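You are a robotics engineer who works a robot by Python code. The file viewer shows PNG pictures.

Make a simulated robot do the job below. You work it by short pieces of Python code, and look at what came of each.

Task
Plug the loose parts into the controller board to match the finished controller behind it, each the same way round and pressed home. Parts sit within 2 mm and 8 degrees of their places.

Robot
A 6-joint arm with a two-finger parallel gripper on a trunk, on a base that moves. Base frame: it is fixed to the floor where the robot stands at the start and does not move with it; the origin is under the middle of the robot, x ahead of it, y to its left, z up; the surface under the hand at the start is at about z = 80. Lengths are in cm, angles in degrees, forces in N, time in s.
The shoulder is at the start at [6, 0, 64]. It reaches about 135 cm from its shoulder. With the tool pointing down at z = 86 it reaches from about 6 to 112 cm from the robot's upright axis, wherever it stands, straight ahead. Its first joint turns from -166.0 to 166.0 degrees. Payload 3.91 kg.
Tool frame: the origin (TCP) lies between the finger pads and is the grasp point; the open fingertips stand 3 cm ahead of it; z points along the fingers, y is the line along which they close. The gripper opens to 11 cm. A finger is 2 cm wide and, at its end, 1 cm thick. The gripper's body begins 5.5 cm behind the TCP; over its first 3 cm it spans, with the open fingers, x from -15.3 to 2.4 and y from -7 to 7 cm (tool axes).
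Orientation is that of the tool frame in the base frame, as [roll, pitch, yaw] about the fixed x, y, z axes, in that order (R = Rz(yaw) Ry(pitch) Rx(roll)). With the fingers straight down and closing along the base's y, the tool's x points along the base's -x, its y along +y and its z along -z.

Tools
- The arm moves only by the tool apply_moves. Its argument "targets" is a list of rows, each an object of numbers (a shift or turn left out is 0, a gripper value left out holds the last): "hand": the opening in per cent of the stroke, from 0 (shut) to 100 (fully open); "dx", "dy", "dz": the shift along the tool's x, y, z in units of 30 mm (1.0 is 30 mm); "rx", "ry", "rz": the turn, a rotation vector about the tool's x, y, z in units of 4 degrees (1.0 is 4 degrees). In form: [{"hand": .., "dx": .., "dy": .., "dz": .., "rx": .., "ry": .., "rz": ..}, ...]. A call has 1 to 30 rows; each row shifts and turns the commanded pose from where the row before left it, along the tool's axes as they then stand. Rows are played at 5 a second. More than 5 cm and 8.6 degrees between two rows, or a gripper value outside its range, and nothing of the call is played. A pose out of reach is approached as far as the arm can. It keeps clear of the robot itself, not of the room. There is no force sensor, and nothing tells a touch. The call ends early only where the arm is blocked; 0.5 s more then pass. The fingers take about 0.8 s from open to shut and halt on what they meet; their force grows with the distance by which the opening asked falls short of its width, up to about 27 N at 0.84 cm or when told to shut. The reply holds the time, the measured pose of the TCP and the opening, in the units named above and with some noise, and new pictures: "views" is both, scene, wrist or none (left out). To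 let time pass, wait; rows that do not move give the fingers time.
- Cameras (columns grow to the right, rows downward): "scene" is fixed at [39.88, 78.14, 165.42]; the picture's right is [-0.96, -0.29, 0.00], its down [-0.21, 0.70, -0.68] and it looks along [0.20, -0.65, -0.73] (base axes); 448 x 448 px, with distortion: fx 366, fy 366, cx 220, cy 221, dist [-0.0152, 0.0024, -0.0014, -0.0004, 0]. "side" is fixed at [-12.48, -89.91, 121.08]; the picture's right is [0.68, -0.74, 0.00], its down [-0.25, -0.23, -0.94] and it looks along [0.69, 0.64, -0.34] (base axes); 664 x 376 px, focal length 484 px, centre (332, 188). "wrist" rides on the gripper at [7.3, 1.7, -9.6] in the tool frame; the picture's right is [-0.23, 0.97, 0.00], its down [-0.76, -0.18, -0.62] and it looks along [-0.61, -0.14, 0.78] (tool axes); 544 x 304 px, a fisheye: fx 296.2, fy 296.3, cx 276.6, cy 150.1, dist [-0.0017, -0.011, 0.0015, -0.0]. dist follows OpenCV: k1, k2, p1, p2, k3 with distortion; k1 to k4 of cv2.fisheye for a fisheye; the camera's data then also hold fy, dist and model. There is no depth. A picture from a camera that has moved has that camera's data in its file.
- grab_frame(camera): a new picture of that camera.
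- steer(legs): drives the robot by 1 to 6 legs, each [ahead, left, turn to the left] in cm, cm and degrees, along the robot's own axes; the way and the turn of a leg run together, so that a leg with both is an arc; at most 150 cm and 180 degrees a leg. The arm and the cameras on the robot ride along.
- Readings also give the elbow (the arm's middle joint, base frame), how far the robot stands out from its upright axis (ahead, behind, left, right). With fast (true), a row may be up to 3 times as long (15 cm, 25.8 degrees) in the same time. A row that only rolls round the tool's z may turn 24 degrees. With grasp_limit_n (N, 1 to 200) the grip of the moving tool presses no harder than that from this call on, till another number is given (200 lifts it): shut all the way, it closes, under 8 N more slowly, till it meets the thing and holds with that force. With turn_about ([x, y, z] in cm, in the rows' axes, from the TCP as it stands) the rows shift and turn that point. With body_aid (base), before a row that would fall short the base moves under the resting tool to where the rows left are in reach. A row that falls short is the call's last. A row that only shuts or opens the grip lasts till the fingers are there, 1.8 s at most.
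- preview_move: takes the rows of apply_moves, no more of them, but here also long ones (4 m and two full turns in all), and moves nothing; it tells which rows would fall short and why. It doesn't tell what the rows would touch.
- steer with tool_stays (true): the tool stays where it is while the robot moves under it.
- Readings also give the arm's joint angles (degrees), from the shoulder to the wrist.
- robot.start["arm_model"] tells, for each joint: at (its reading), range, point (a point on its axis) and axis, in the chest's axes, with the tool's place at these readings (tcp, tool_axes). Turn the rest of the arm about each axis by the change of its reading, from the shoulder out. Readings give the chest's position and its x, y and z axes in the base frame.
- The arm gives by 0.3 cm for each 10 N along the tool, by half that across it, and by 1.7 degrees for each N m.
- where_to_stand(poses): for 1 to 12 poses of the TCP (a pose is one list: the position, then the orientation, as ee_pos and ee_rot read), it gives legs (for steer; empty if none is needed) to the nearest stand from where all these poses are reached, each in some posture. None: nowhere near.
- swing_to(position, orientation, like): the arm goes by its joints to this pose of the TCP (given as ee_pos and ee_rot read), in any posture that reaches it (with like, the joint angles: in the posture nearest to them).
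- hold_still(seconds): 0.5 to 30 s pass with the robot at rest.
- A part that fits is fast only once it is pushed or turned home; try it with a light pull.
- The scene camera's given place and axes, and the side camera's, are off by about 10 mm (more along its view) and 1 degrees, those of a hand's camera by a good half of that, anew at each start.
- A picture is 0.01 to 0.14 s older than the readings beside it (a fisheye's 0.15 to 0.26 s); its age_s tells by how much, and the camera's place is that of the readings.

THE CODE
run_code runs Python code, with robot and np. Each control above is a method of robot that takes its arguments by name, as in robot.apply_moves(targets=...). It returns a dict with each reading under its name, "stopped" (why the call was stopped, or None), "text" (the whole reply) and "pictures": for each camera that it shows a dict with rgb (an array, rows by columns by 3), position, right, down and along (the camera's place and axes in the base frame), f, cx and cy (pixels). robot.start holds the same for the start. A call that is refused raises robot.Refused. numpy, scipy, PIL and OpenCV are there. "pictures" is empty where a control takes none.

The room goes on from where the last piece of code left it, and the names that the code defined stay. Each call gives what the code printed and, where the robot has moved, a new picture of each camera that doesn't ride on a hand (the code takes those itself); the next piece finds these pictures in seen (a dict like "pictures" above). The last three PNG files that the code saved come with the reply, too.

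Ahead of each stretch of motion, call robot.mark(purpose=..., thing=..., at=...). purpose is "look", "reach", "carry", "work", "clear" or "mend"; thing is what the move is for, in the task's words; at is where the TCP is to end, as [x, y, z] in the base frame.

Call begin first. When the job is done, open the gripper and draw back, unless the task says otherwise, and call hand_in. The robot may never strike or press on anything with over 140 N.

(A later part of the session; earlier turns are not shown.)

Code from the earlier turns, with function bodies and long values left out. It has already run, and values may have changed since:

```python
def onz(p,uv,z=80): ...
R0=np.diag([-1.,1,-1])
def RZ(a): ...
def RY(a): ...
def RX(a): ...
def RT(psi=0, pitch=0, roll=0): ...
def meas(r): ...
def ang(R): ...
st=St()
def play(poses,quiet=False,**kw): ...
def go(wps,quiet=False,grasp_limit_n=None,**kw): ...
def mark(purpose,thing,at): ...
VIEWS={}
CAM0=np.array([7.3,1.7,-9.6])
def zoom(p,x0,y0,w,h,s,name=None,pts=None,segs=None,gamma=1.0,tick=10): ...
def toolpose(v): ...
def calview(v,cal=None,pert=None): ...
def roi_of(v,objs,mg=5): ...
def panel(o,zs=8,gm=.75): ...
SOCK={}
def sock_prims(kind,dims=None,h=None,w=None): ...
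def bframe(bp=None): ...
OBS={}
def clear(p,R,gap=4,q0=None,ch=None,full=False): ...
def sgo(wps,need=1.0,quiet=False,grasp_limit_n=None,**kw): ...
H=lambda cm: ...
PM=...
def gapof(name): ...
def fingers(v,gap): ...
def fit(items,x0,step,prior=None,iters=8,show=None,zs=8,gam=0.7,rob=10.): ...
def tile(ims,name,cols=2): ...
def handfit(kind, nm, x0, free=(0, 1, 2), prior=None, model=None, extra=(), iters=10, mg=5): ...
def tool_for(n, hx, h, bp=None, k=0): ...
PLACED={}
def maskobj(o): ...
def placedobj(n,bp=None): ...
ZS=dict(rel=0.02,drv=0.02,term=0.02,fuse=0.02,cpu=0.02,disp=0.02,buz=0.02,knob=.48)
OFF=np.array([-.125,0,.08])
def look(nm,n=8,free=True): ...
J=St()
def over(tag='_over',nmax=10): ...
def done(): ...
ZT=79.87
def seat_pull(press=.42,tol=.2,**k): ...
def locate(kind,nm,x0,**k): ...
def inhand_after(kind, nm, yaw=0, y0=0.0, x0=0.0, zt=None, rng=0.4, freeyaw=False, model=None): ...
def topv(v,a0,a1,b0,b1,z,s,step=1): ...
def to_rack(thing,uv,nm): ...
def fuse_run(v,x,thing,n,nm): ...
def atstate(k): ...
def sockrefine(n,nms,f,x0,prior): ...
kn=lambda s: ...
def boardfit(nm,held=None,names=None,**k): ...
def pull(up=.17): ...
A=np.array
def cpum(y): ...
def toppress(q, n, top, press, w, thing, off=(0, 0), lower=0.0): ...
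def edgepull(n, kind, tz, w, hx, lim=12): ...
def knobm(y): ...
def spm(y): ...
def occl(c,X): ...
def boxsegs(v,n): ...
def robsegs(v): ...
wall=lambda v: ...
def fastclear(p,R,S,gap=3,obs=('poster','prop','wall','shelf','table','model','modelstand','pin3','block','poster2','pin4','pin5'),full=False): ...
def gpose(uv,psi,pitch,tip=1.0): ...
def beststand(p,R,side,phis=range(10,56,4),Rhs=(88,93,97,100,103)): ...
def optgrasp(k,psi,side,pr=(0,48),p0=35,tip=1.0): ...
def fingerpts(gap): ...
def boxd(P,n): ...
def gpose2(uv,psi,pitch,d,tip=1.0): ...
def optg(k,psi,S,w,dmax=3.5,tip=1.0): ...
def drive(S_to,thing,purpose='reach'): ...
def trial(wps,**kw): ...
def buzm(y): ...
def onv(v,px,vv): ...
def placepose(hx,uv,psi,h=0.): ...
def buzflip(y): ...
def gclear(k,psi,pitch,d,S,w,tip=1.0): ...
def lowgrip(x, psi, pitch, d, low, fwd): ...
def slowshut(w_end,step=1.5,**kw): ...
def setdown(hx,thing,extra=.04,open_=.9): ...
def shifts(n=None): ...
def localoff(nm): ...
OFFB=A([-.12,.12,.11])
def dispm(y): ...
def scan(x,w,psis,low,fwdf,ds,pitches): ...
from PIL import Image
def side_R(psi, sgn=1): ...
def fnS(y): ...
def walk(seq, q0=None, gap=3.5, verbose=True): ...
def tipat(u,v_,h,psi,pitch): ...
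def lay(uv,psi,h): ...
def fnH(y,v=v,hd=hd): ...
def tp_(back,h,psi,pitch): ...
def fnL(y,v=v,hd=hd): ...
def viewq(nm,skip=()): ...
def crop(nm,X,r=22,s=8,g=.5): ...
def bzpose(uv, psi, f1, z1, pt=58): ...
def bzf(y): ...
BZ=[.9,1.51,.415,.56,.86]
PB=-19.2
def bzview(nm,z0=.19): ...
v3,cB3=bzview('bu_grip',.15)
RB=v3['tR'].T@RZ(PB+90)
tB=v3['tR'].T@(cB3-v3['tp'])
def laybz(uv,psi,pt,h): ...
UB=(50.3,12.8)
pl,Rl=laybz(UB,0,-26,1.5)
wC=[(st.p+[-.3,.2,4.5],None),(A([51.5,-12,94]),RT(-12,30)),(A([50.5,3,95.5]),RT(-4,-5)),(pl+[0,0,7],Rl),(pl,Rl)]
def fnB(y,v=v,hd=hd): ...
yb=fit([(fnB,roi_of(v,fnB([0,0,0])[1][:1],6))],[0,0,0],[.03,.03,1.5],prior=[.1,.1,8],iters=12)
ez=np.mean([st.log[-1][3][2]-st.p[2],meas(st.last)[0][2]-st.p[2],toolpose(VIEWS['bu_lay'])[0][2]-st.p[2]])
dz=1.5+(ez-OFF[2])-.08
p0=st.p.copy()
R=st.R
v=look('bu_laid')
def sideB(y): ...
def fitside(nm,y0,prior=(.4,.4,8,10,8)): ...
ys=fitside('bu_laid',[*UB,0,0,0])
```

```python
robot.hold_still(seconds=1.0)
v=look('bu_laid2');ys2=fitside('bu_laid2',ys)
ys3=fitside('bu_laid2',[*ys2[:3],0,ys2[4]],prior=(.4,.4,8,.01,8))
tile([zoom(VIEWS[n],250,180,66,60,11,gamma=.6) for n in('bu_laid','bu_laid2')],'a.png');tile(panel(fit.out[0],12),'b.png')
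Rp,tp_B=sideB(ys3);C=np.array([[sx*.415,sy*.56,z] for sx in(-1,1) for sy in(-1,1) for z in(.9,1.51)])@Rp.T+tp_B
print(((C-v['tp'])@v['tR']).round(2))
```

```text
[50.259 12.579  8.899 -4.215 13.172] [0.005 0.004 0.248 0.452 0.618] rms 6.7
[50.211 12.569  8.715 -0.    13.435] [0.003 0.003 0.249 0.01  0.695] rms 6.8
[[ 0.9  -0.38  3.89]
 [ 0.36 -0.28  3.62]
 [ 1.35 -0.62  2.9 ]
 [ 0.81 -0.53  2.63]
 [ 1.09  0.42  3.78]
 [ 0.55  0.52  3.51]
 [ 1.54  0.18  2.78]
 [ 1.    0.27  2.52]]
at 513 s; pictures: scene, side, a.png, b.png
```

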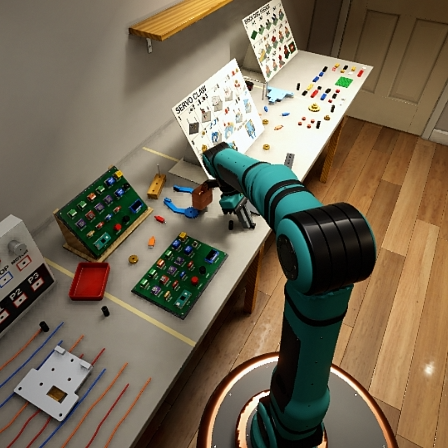

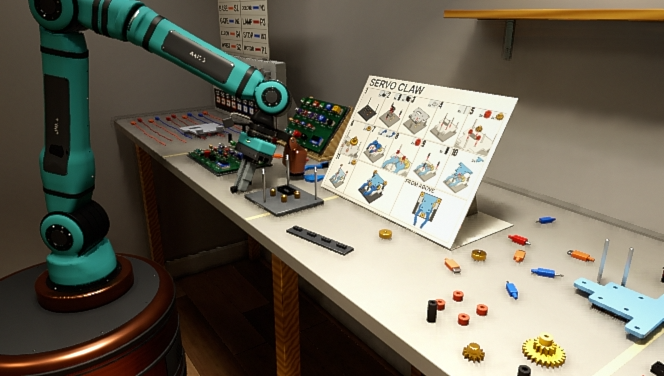

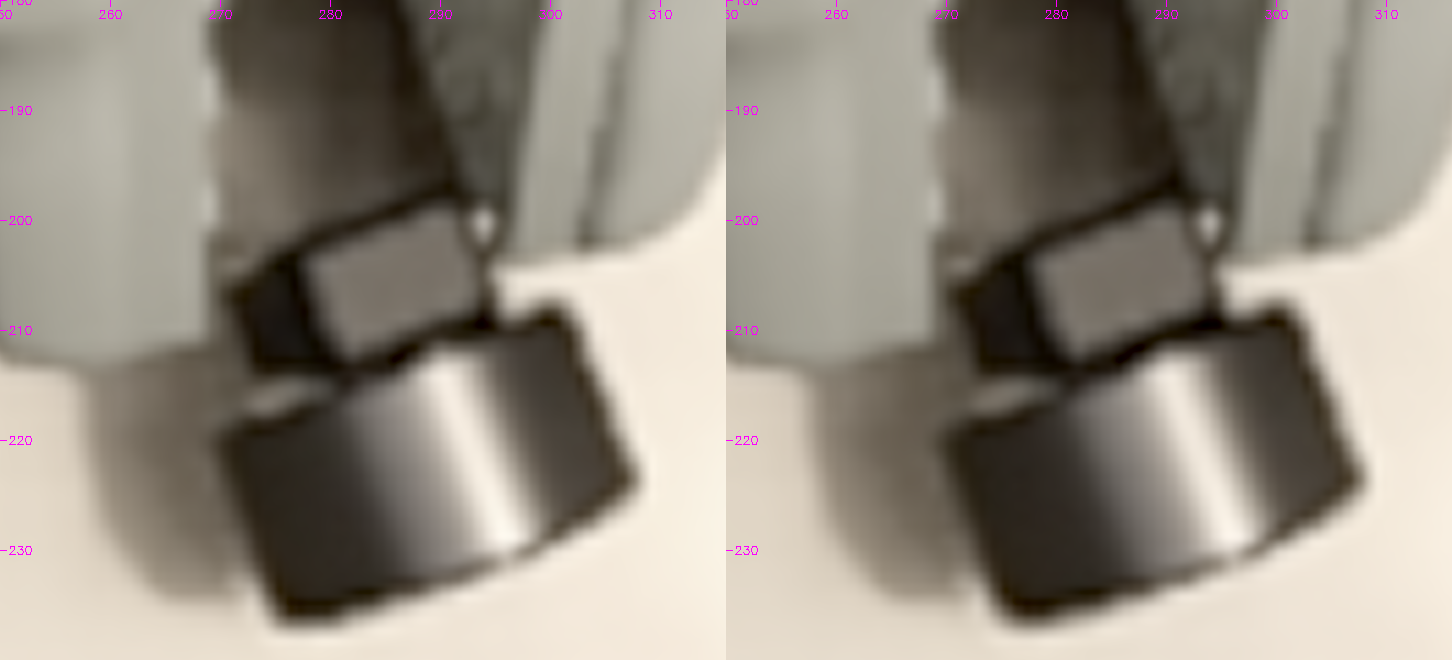

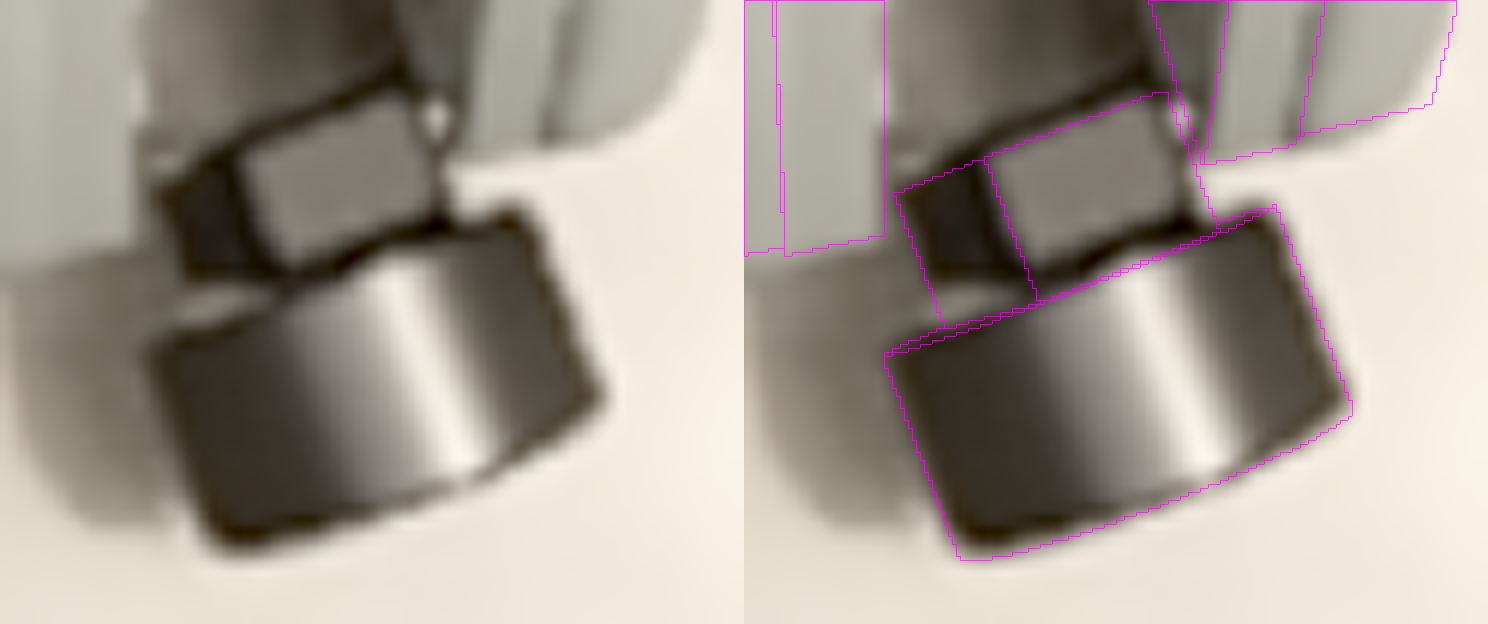

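```python
mark('clear','buzzer',st.p+[0,0,4])
play([(st.p,st.R,H(1.6)),(st.p+[.1,-.05,.05],st.R,H(2.1))],quiet=True)
v=look('bu_laid3');ys=fitside('bu_laid3',[*ys2[:3],0,ys2[4]],prior=(.4,.4,8,15,15));tile(panel(fit.out[0],12),'b.png')
robot.hold_still(seconds=.5);v=look('bu_laid4')
tile([zoom(VIEWS[n],245,180,76,66,10,gamma=.6) for n in('bu_laid3','bu_laid4')],'a.png')
```

```text
[50.27  12.552  9.026 -3.351 11.855] [0.003 0.003 0.21  0.276 0.645] rms 7.1
at 516 s; pictures: scene, side, b.png, a.png
```

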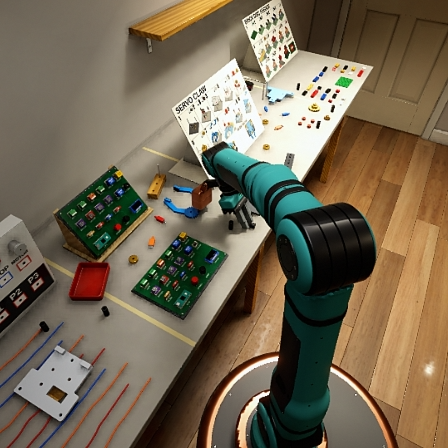

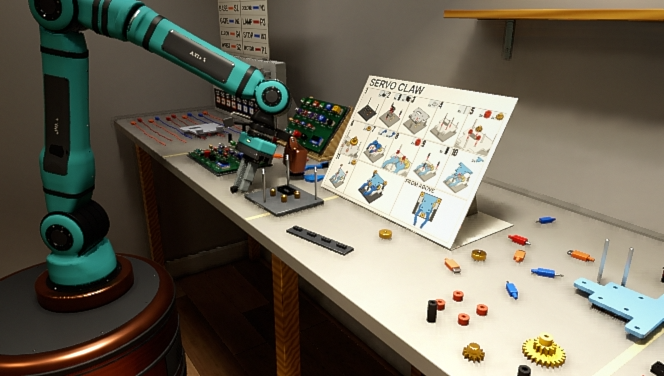

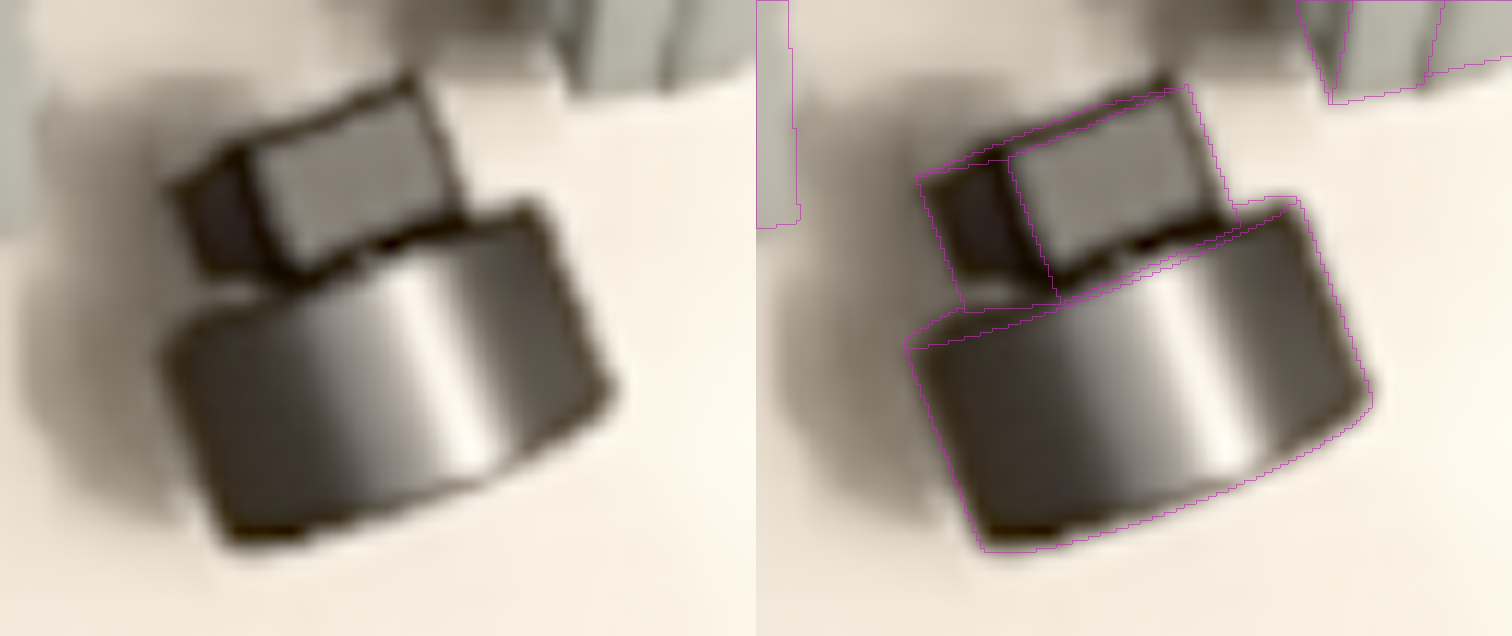

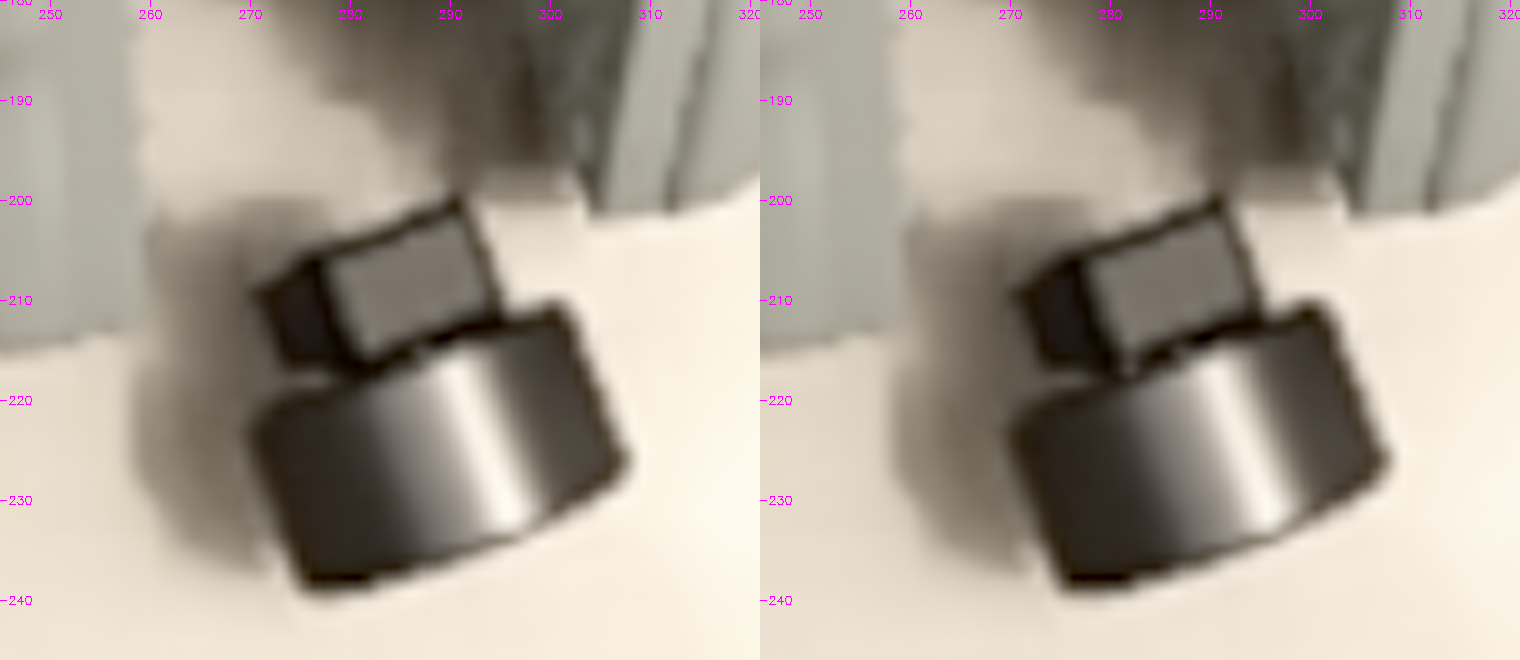

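```python
HB=9.0;cT=A([50.24,12.56]);dB=RZ(HB)@[1,0,0]
def tb_(f,h,pitch,psi=HB):
    p,R=tipat(cT[0]+f*dB[0],cT[1]+f*dB[1],h,psi,pitch);return p-OFF,R
OBS['bzL']=(RZ(HB),A([*cT,ZT]),A([0,-.86,0]),A([1.51,.86,1.72]))
OBS['clawbase']=(np.eye(3),np.zeros(3),A([50.8,-7.2,80]),A([65.5,8.3,81]))
wS=[(st.p+[.5,0,3.2],None,H(2.8)),tb_(1,6,10,3),tb_(-1.2,5.6,64)]
print(trial(wS,blend=2.5,vend=1.2))
w3=[tb_(-1.6,3,84),tb_(-1.2,1.4,88),tb_(.76,1.17,88)]
walk([wS[-1]]+w3,gap=2.8);print('cam',wS[-1][0]+wS[-1][1]@CAM0)
mark('mend','buzzer',w3[-1][0]+OFF)
sgo(wS,need=.3,blend=2.5,vend=1.2)
v=look('bu_top');ys4=fitside('bu_top',[*cT,HB,0,12],prior=(.4,.4,3,.01,8));tile(panel(fit.out[0],12),'b.png')
Image.fromarray(VIEWS['bu_top']['rgb'].astype(np.uint8)).resize((1088,608),Image.BICUBIC).save('a.png')
```

```text
rows 15 nearest [(0.6, 'finger', 'bzL', 0), (1.6, 'finger', 'pin8', 0), (1.7, 'brown', 'pliers', 0)] joint margin 15 ik 0.00
(0.6, np.float64(15.315425589546777), np.float64(3.197442310920451e-14))
[45.8 11.7 83.1] [ 9. 84.  0.] q [  94.    1.  138.   85.   86. -139.] jm 9 e 0.00 (1.7, 'finger', 'bzL') [(1.7, 'finger', 'bzL'), (2.4, 'finger', 'clawbase')]
[46.2 11.8 81.3] [ 9. 88.  0.] q [  94.    4.  139.   88.   89. -143.] jm 8 e 0.00 (1.2, 'finger', 'bzL') [(1.2, 'finger', 'bzL'), (2.0, 'finger', 'clawbase')]
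[48.1 12.1 81. ] [ 9. 88.  0.] q [  91.    4.  139.   90.   87. -143.] jm 8 e 0.00 (0.4, 'finger', 'bzL') [(0.4, 'finger', 'bzL'), (1.7, 'finger', 'clawbase')]
cam [34.563 11.659 84.322]
rows 15 nearest [(0.6, 'finger', 'bzL', 0), (1.6, 'finger', 'pin8', 0), (1.7, 'brown', 'pliers', 0)] joint margin 15 ik 0.00
t519.5 n15 cmd [46.512 11.83  86.675] [ 9. 64.  0.] err [-0.059  0.252  0.215] [-0.108  0.388  0.31 ] gap 2.79
[50.603 12.576 10.167 -0.    12.   ] [0.009 0.003 0.486 0.01  8.   ] rms 5.4
at 520 s; pictures: scene, side, b.png, a.png
```

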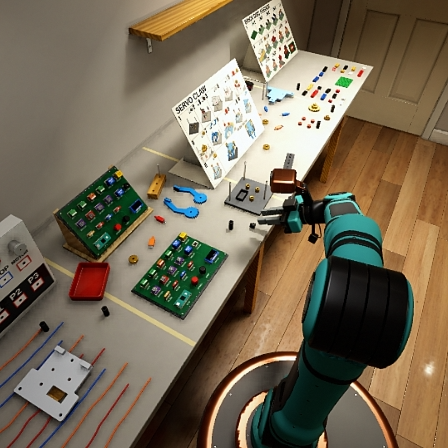

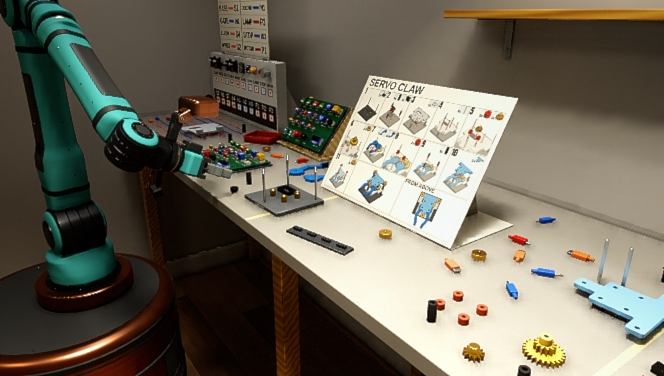

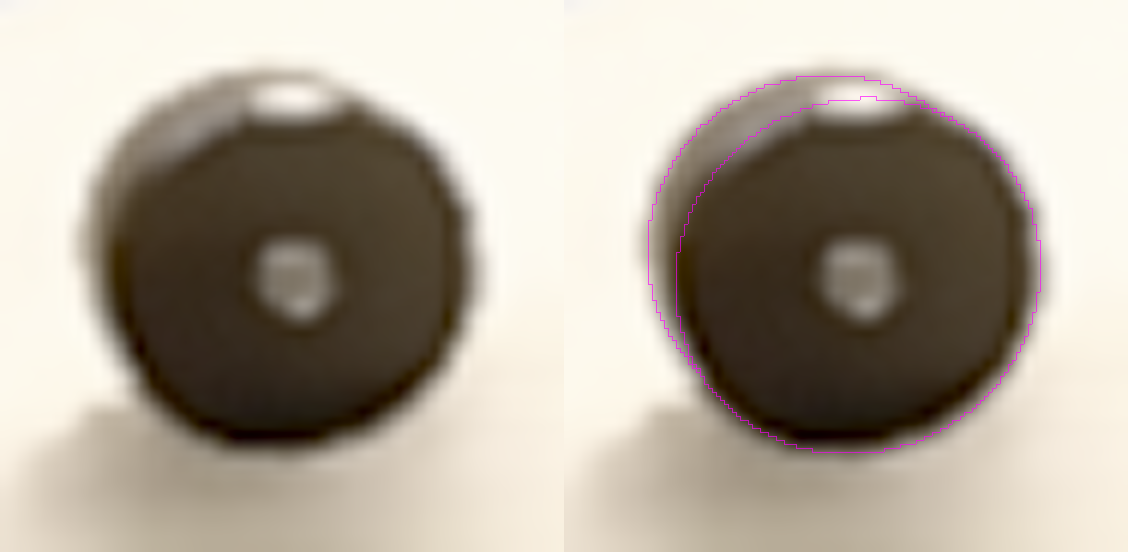

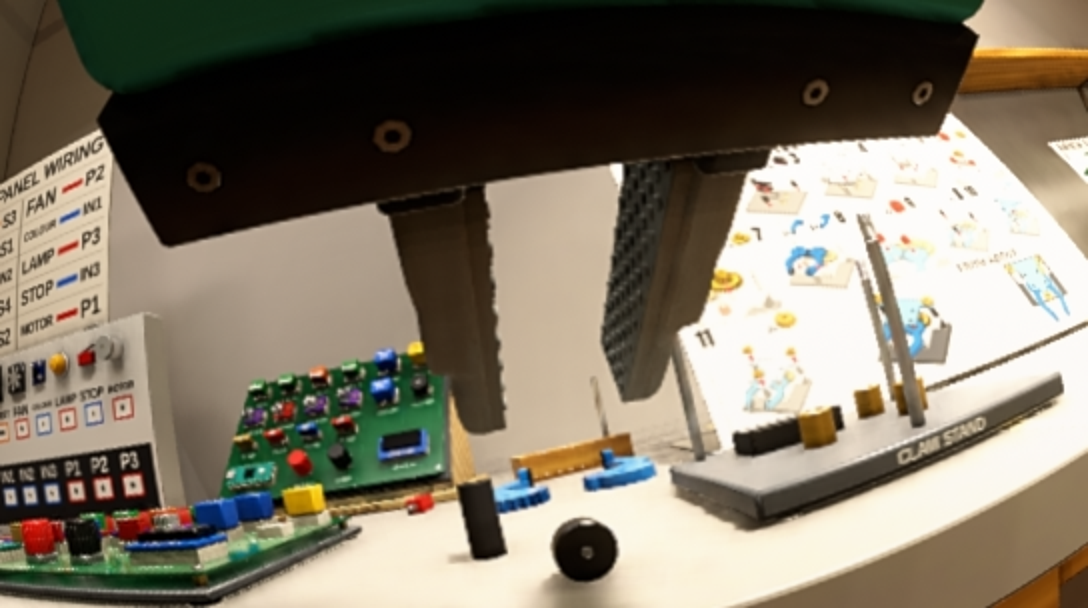

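```python
cT=A([50.24,12.53])
w3=[tb_(-1.6,3.1,84),tb_(-1.2,1.5,88),tb_(.78,1.24,88)]
OBS.pop('bzL')
sgo(w3,need=1.0,blend=1.2,acc=.9,vend=.35)
mp,mR=meas(st.last);print('tip',mp+mR@[0,0,3]-[0,0,ZT])
play([(st.p,st.R,0.)],grasp_limit_n=15)
v=look('bu_g2');print(v['tp']+v['tR']@[0,0,3]-[0,0,ZT],st.last['finger_gap'])
```

```text
rows 11 nearest [(1.7, 'finger', 'clawbase', 8), (1.7, 'rail', 'table', 10), (3.7, 'teal', 'table', 10)] joint margin 8 ik 0.00
t522.6 n11 cmd [48.169 12.063 81.105] [ 9. 88.  0.] err [-0.037  0.202  0.115] [-0.125  0.384  0.301] gap 2.79
tip [51.09  12.749  1.224]
t523.6 n1 cmd [48.169 12.063 81.105] [ 9. 88.  0.] err [-0.158  0.146  0.245] [-0.027  0.501  0.199] gap 1.67
[50.969 12.68   1.269] 1.67
at 524 s; pictures: scene, side
```

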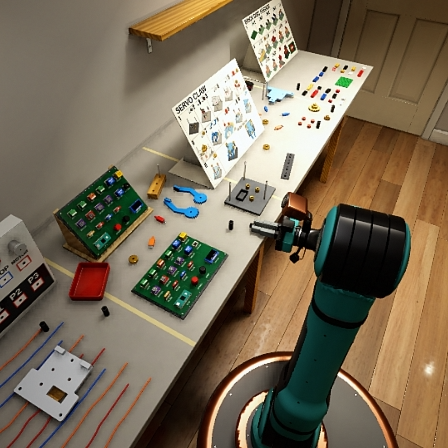

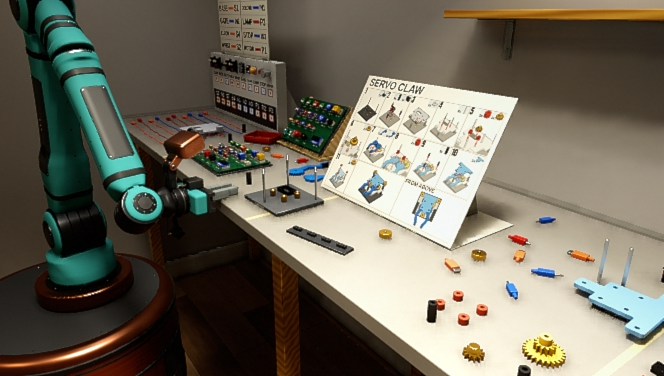

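```python
PM['buz']=buzm([.86,.61,1.51,.415,.56])
Rf,tf=sideB([*cT,HB,0,12]);Ru=Rf@np.diag([1,-1,-1]);foot=tf+Rf@[0,0,1.51]
tp,tR=st.p+[-.12,.15,.08],st.R;t=tR.T@(foot-tp);Rin=tR.T@Ru
M=(R0@RY(-2)).T@Rin;yaw=np.degrees(np.arctan2(M[1,0],M[0,0]));hx=A([-t[0],0,yaw,t[2],-2]);print(hx,t,M.round(2))
p,R=tool_for('buz',hx,2.1);print(p,ang(R))
pm=A([60.5,21.5,88.3])
wU=[(st.p+[-.2,0,5],None),(A([52,15,90.5]),RT(-10,55)),(A([58,20,90.3]),RT(-65,12)),(pm,R)]
print(trial(wU,blend=3,vend=1.2,acc=1.0))
```

```text
[-0.324  0.    78.     3.737 -2.   ] [ 0.324 -0.03   3.737] [[ 0.21 -0.98 -0.  ]
 [ 0.98  0.21  0.  ]
 [ 0.   -0.    1.  ]]
[62.268 27.892 87.07 ] [-78.149  -2.      0.   ]
rows 21 nearest [(1.7, 'rail', 'table', 0), (2.8, 'finger', 'clawbase', 0), (3.8, 'finger', 'board', 20)] joint margin 8 ik 0.00
(1.7, np.float64(8.18731218529959), np.float64(1.5631940186722204e-13))
at 524 s; pictures: none, as the robot has not moved
```

```python
mark('carry','buzzer',p-[0,0,2.1])
pm=A([61,20.5,87.8]);wU[-1]=(pm,R)
sgo(wU,need=1.5,blend=3,vend=1.2,acc=1.0)
v=look('bu_air',n=16);print(st.last['finger_gap'])
hx2=handfit('buz','bu_air',hx,free=(0,1,2,3,4),prior=[.2,.05,12,.12,3],iters=14);tile(panel(fit.out[0],14),'c.png')
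tile([zoom(VIEWS['bu_air'],250,170,70,62,14,gamma=.45)],'a.png')
```

```text
rows 21 nearest [(1.7, 'rail', 'table', 0), (2.8, 'finger', 'clawbase', 0), (3.8, 'brown', 'pin0', 20)] joint margin 8 ik 0.00
t528.8 n21 cmd [61.  20.5 87.8] [-78.149  -2.      0.   ] err [-0.15   0.275  0.05 ] [0.036 0.314 0.159] gap 1.67
1.67
in hand [-0.363  0.016 76.516  3.884 -0.88 ] sd [0.009 0.004 0.507 0.019 0.453] rms 5.5
at 529 s; pictures: scene, side, c.png, a.png
```

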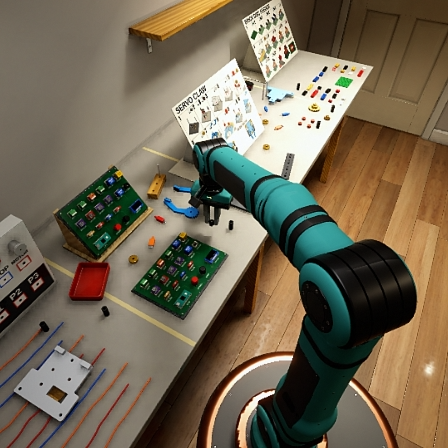

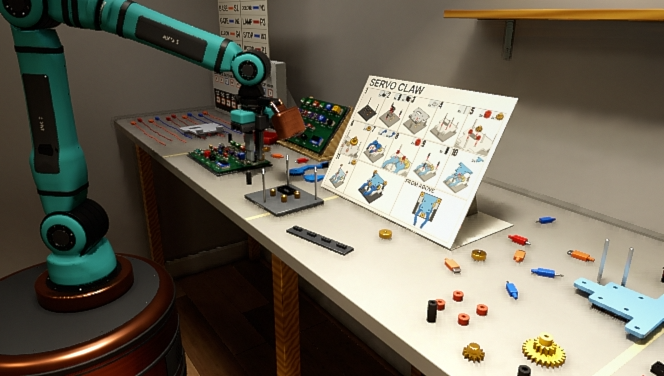

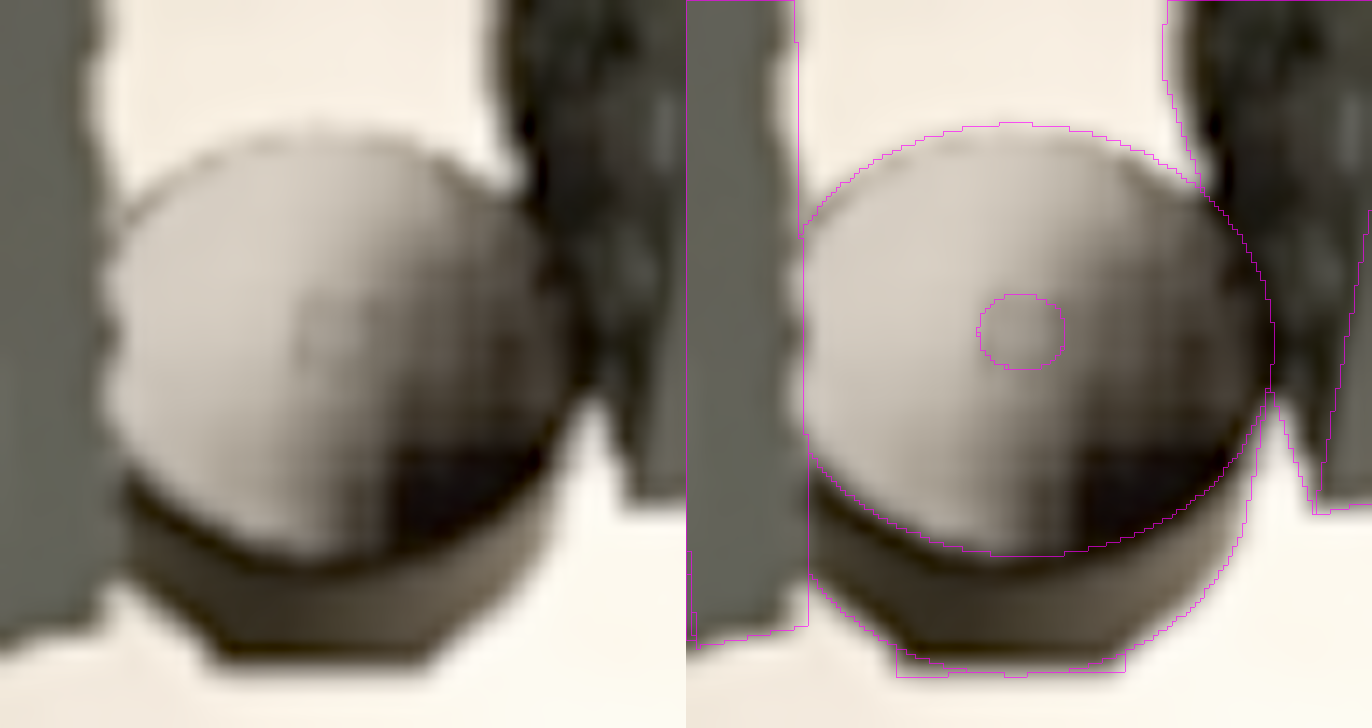

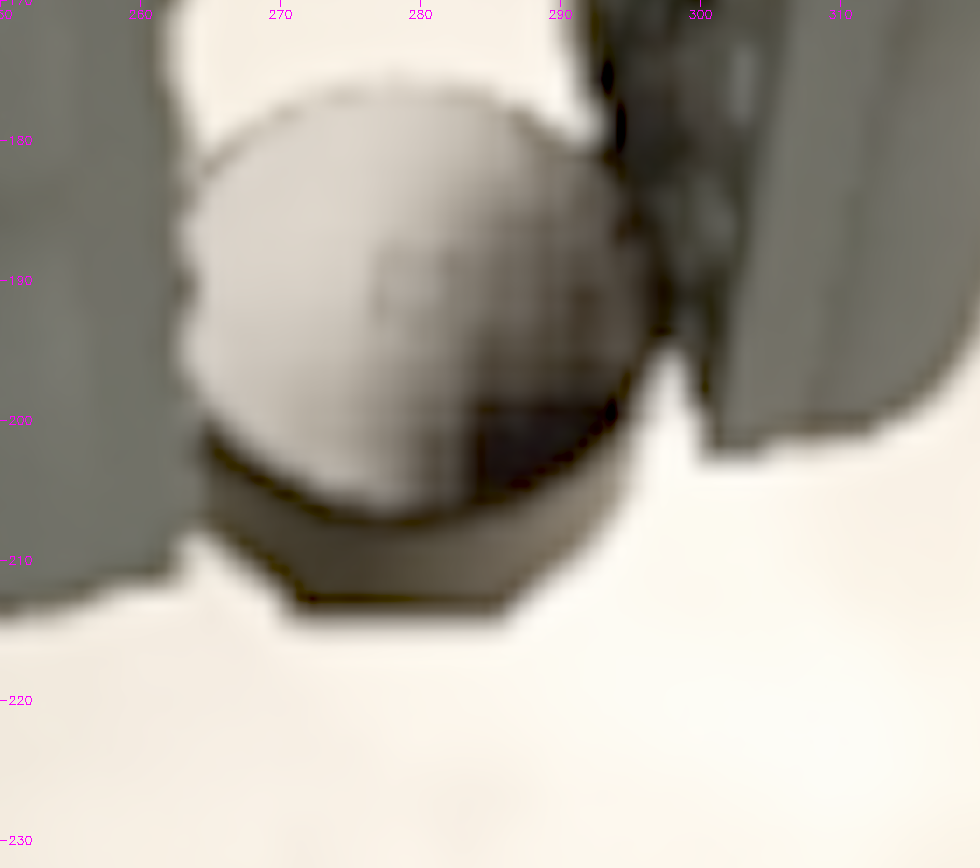

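```python
hx=A([-.372,.01,76.6,3.87,-1.4]);ZS.setdefault('buz',.03);OBS.pop('board',None)
p,R=tool_for('buz',hx,1.9)
J.thing,J.kind,J.n,J.hx,J.k='buzzer','buz','buz',hx.copy(),0
mark('carry','buzzer',p-[0,0,1.9])
sgo([(p-OFF+[-.2,-1.2,.8],R),(p-OFF,R)],need=1.0,blend=2,vend=.7,acc=1.0,grasp_limit_n=200)
q=over()
hx3=handfit('buz',J.nm,hx,free=(0,1,2),prior=[.2,.05,3,.12,3]);tile([zoom(VIEWS[n],250,170,70,70,11,gamma=.5) for n in('bu_air','buz_over')],'c.png')
```

```text
rows 6 nearest [(3.8, 'brown', 'pin0', 0), (4.5, 'finger', 'pin8', 0), (4.9, 'finger', 'pliers', 2)] joint margin 29 ik 0.00
t530.9 n6 cmd [62.392 27.761 86.897] [-76.749  -1.4     0.   ] err [-0.173  0.237  0.233] [-0.069  0.292 -0.044] gap 1.67
board 5 [ 0.021  0.034  0.069 -0.022  0.052  0.219] sd [0.003 0.004 0.004 0.036 0.028 0.018] rms 6.7
gap 1.67 seen-cmd [-0.091  0.144  0.18 ]
foot vs socket (a,b,h) [-0.001  0.026  1.971] yaw,pitch,roll [0.029 0.441 0.025]
in hand [-0.358  0.022 78.047  3.87  -1.4  ] sd [0.003 0.003 0.722] rms 5.4
at 531 s; pictures: scene, side, b.png, a.png, c.png
```

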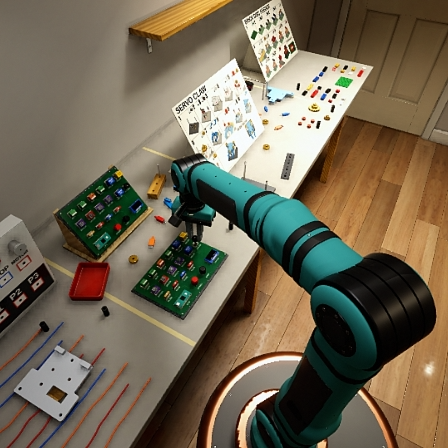

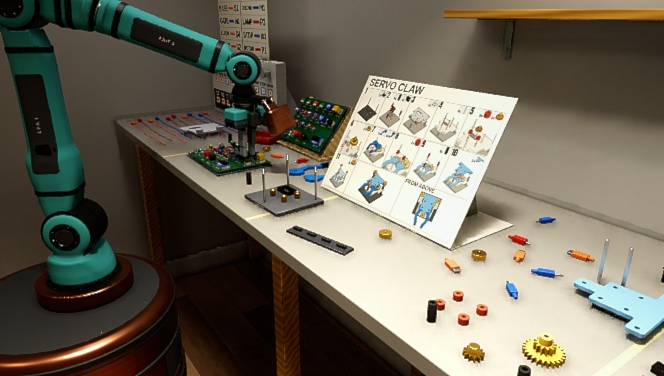

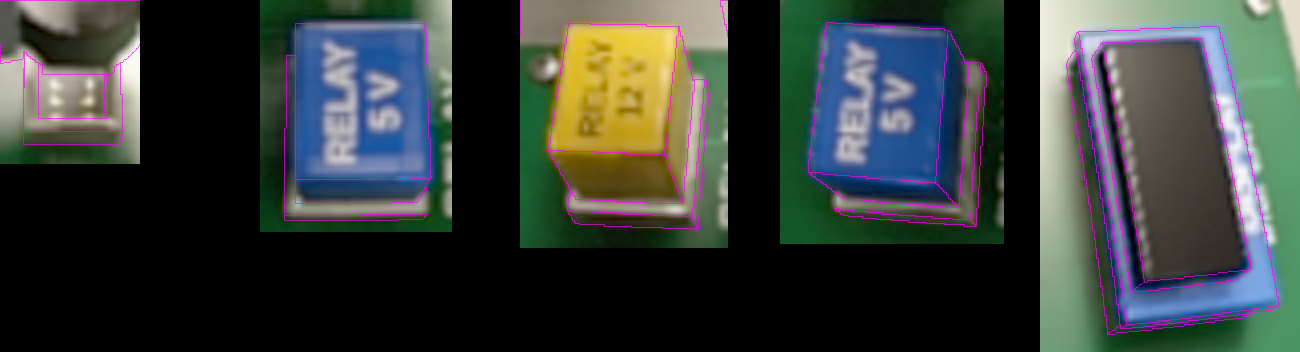

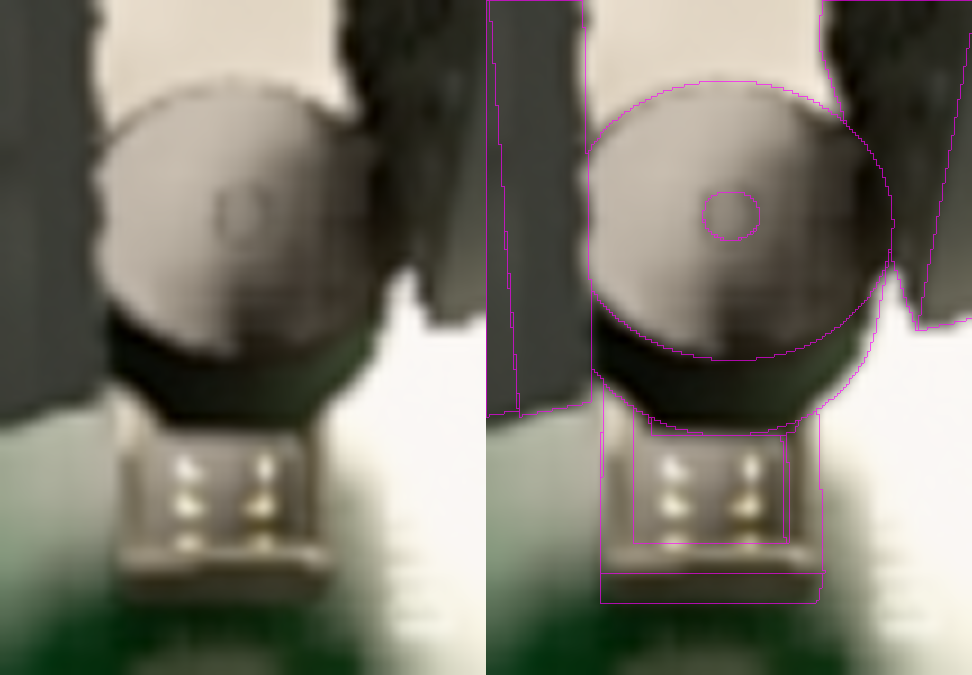

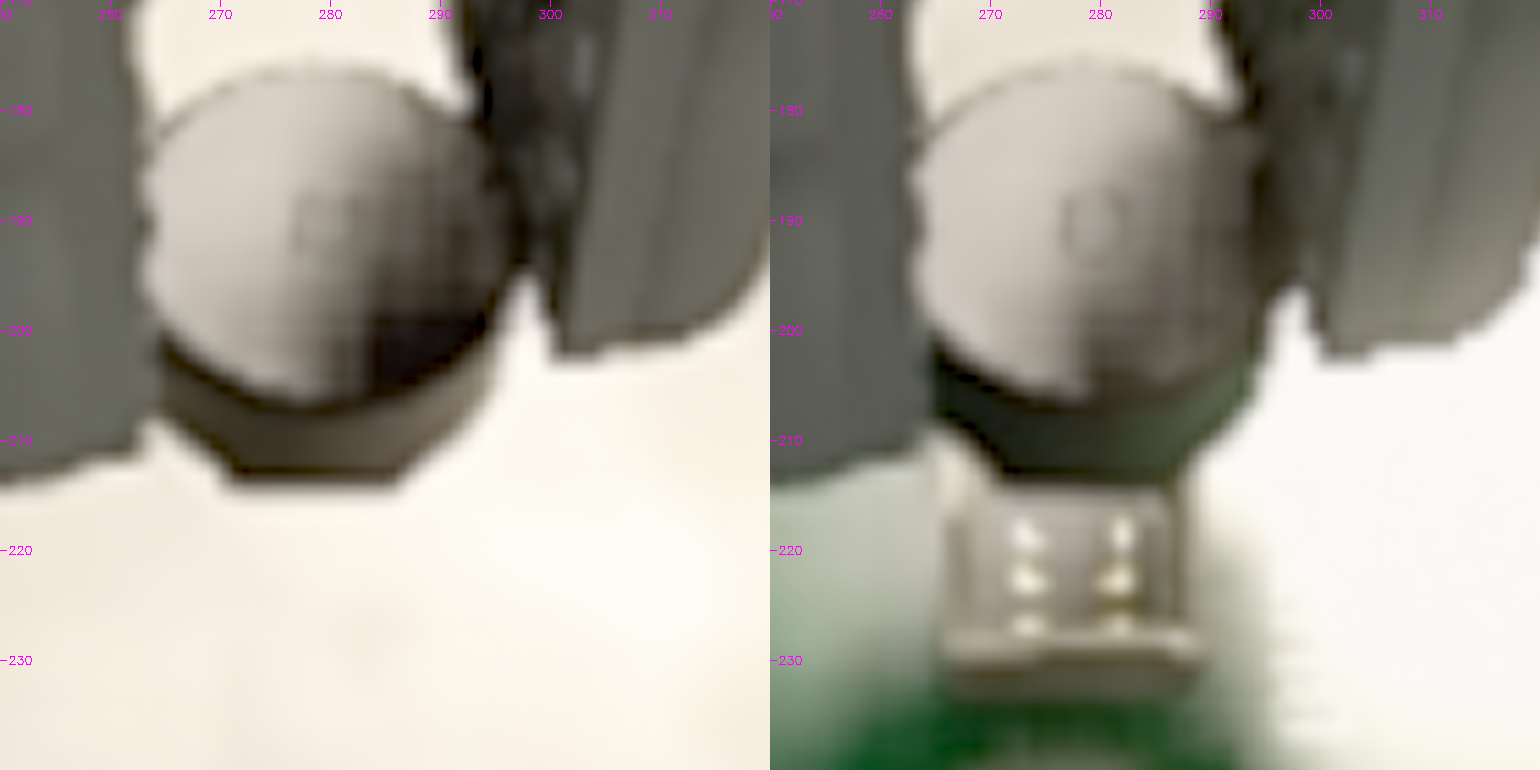

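```python
J.hx=A([-.365,.015,77,3.87,-1.4])
seat_pull(.52);shifts()
```

```text
t533.2 n8 cmd [62.353 27.741 84.437] [-77.177  -1.274  -0.423] err [-0.095  0.265  0.903] [0.538 0.456 0.277] gap 1.67
foot vs socket (a,b,h) [-0.015  0.061  0.247] yaw,pitch,roll [0.357 0.097 0.335]
give [-0.006  0.039  0.734] by readings 0.73 rms 6.4 gap 1.67 tool over board 4.104
NOT DOWN
Traceback (most recent call last):
  File "code226", line 2, in <module>
    seat_pull(.52);shifts()
                   ~~~~~~^^
  File "code160", line 6, in shifts
    e=proj(dict(q0,position=q0['position']+[0,0,.1]),X)[0]-c;s=shift(n+'_in',n+'_pull',c,10);o.append((m,float(s[0]),float(s[1]),np.round(e,1).tolist()))
                                                               ~~~~~^^^^^^^^^^^^^^^^^^^^^^^^
  File "code38", line 3, in shift
    A=VIEWS[a]['rgb'].mean(2).astype(np.float32);Bm=VIEWS[b]['rgb'].mean(2).astype(np.float32);x,y=map(int,c);k=4
                                                    ~~~~~^^^
KeyError: 'buz_pull'
at 534 s; pictures: scene, side, a.png
```

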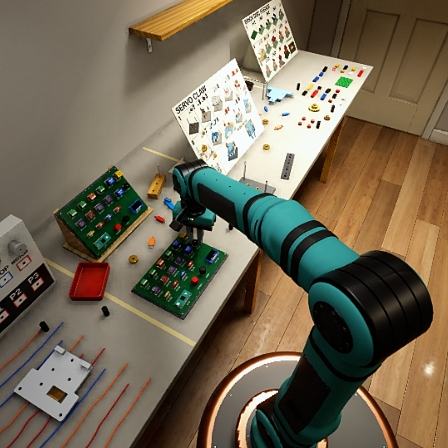

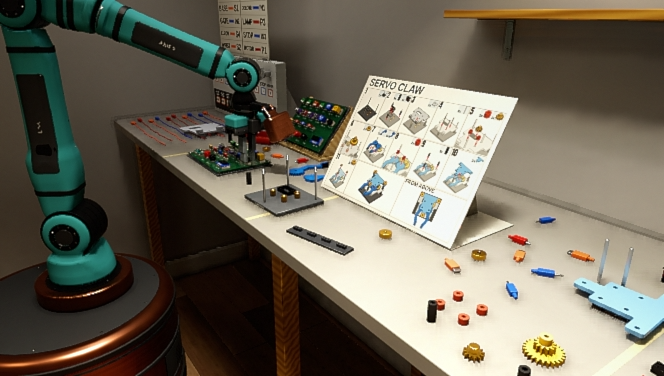

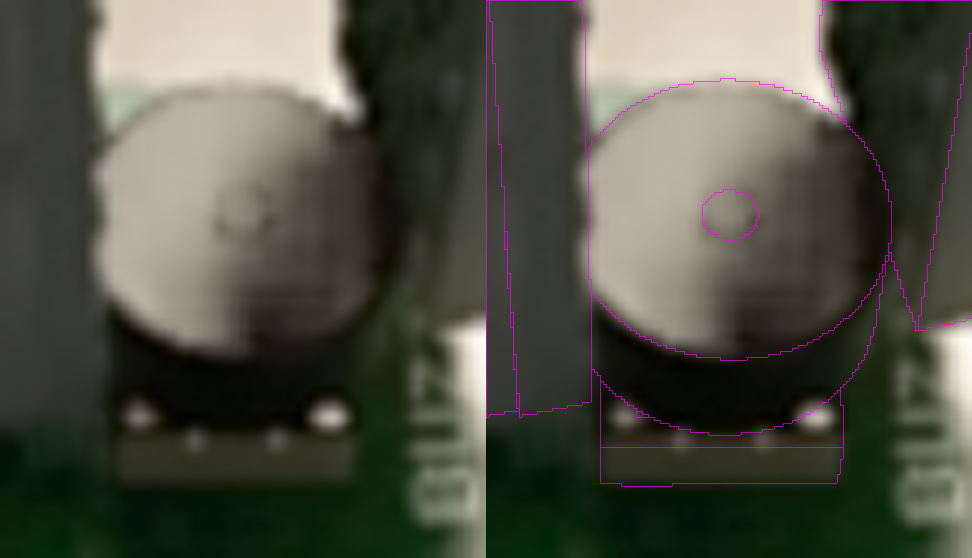

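```python
pull();shifts()
```

```text
foot vs socket (a,b,h) [-0.018  0.059  0.24 ] yaw,pitch,roll [0.242 0.093 0.382]
give [-0.01   0.034 -0.178] by readings -0.15 rms 6.3 gap 1.67 tool over board 4.096
rose by -0.008 picture shift [ 0.   -0.25]
[('rel1', 0.0, 0.0, [0.5, 0.5]), ('rel2', 0.0, 0.0, [0.4, 0.9]), ('rel3', 0.25, -0.25, [-0.1, 0.5]), ('disp', 0.0, -0.5, [-0.7, 0.8])]
at 535 s; pictures: scene, side, a.png, c.png
```

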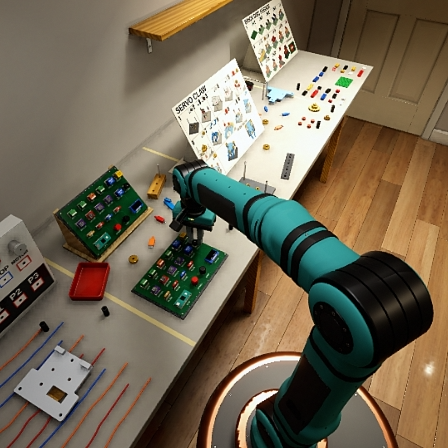

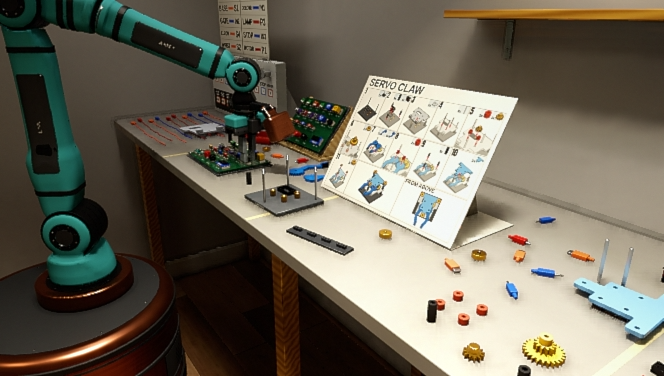

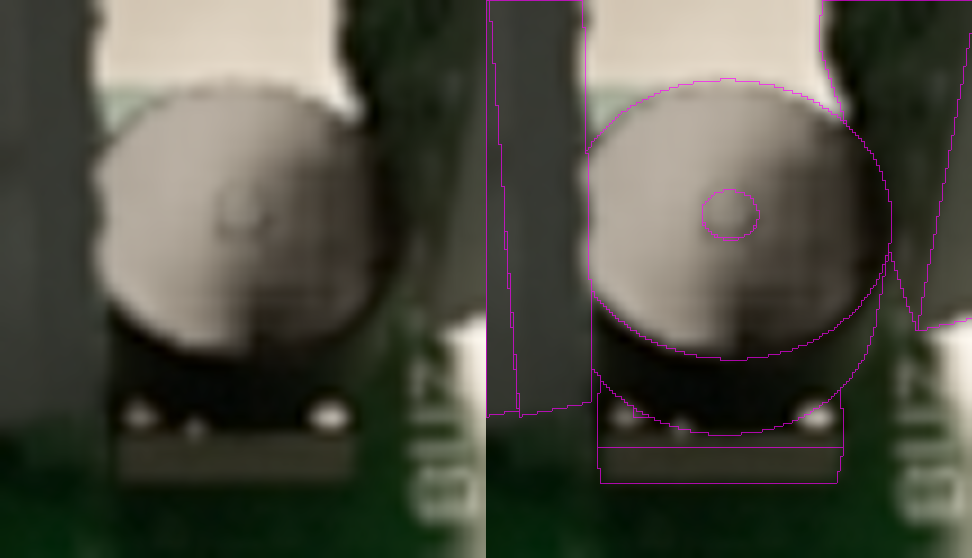

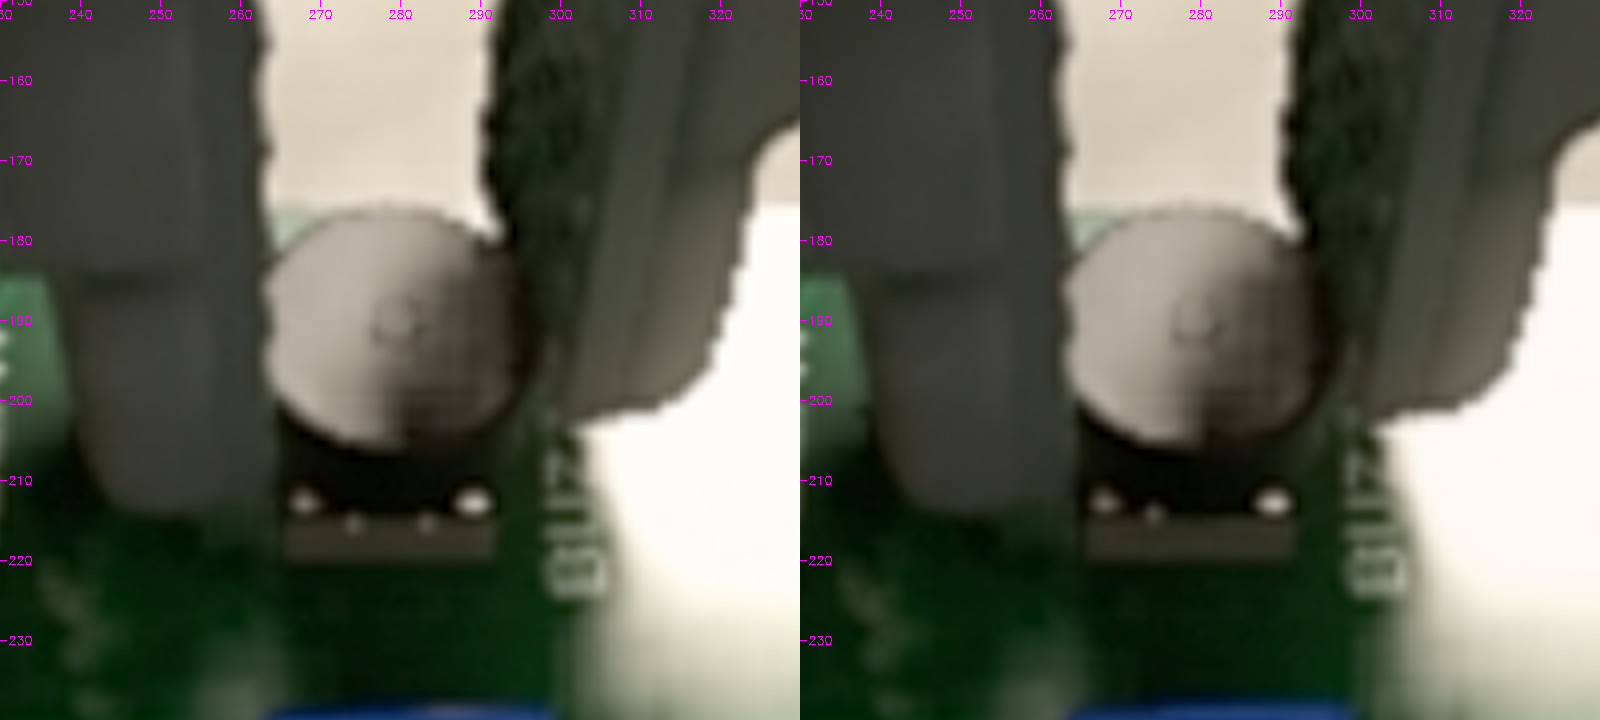

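```python
Rb_,tb=bframe()
def Xs(n,h): return tb+Rb_@[*SOCK[n][:2],h]
tile([crop('bu_top',Xs('disp',.7),34,9,.7),crop('ra_top',Xs('disp',.7),34,9,.7),crop('od_lay',Xs('rel1',.9),60,5,.5),crop('bu_top',Xs('rel1',1.2),34,9,.7)],'a.png',cols=2)
def heightfit(n,nm):
    k=PLACED.pop(n,None)
    try:
        q=boardfit(nm,None,names=[m for m in SOCK if m not in(n,'buz')],nmax=10,quiet=True);r0=fit.rms
    finally:
        if k: PLACED[n]=k
    oc=[maskobj(placedobj(m)) for m in PLACED if m!=n]+[maskobj(fingers(q,gapof(nm)))]
    kind=SOCK[n][2]
    fn=lambda x:(q,[(Rb_,Xs(n,x[0])+x[1:4],PM[kind],'p'),(Rb_,Xs(n,0)+x[1:4],sock_prims(kind),'s')]+oc)
    y=fit([(fn,roi_of(q,fn(np.zeros(4))[1][:2],5))],[ZS[kind],0,0,0],.025,prior=[.5,.05,.05,.05],iters=12);print(n,nm,'foot over board',y,'sd',fit.sd,'rms %.1f %.1f'%(r0,fit.rms));return panel(fit.out[0],6)
P_=[]
for n,nm in(('disp','bu_top'),('disp','buz_over'),('disp','bu_air'),('rel1','disp_over'),('rel3','disp_over'),('rel2','disp_over'),('rel1','bu_top'),('rel3','bu_top')):
    try: P_.append(heightfit(n,nm)[1])
    except Exception as e: print(n,nm,repr(e))
tile(P_,'b.png',cols=4)
```

```text
disp bu_top foot over board [0.024 0.002 0.027 0.012] sd [0.011 0.013 0.016 0.01 ] rms 10.4 9.4
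disp buz_over foot over board [ 0.24   0.014  0.012 -0.179] sd [0.02  0.006 0.005 0.022] rms 6.7 6.4
disp bu_air ValueError('cannot reshape array of size 0 into shape (0,62,newaxis)')
rel1 disp_over foot over board [-0.132  0.043 -0.015  0.067] sd [0.008 0.005 0.005 0.01 ] rms 7.9 8.1
rel3 disp_over foot over board [-0.069  0.014 -0.02   0.04 ] sd [0.014 0.005 0.006 0.02 ] rms 8.6 6.1
rel2 disp_over foot over board [-0.127  0.038 -0.047  0.003] sd [0.009 0.009 0.01  0.017] rms 8.2 7.2
rel1 bu_top foot over board [-0.008 -0.014  0.014  0.049] sd [0.028 0.037 0.029 0.023] rms 10.9 10.1
rel3 bu_top foot over board [ 0.019 -0.019  0.015 -0.019] sd [0.041 0.038 0.033 0.039] rms 11.0 7.7
at 535 s; pictures: a.png, b.png
```

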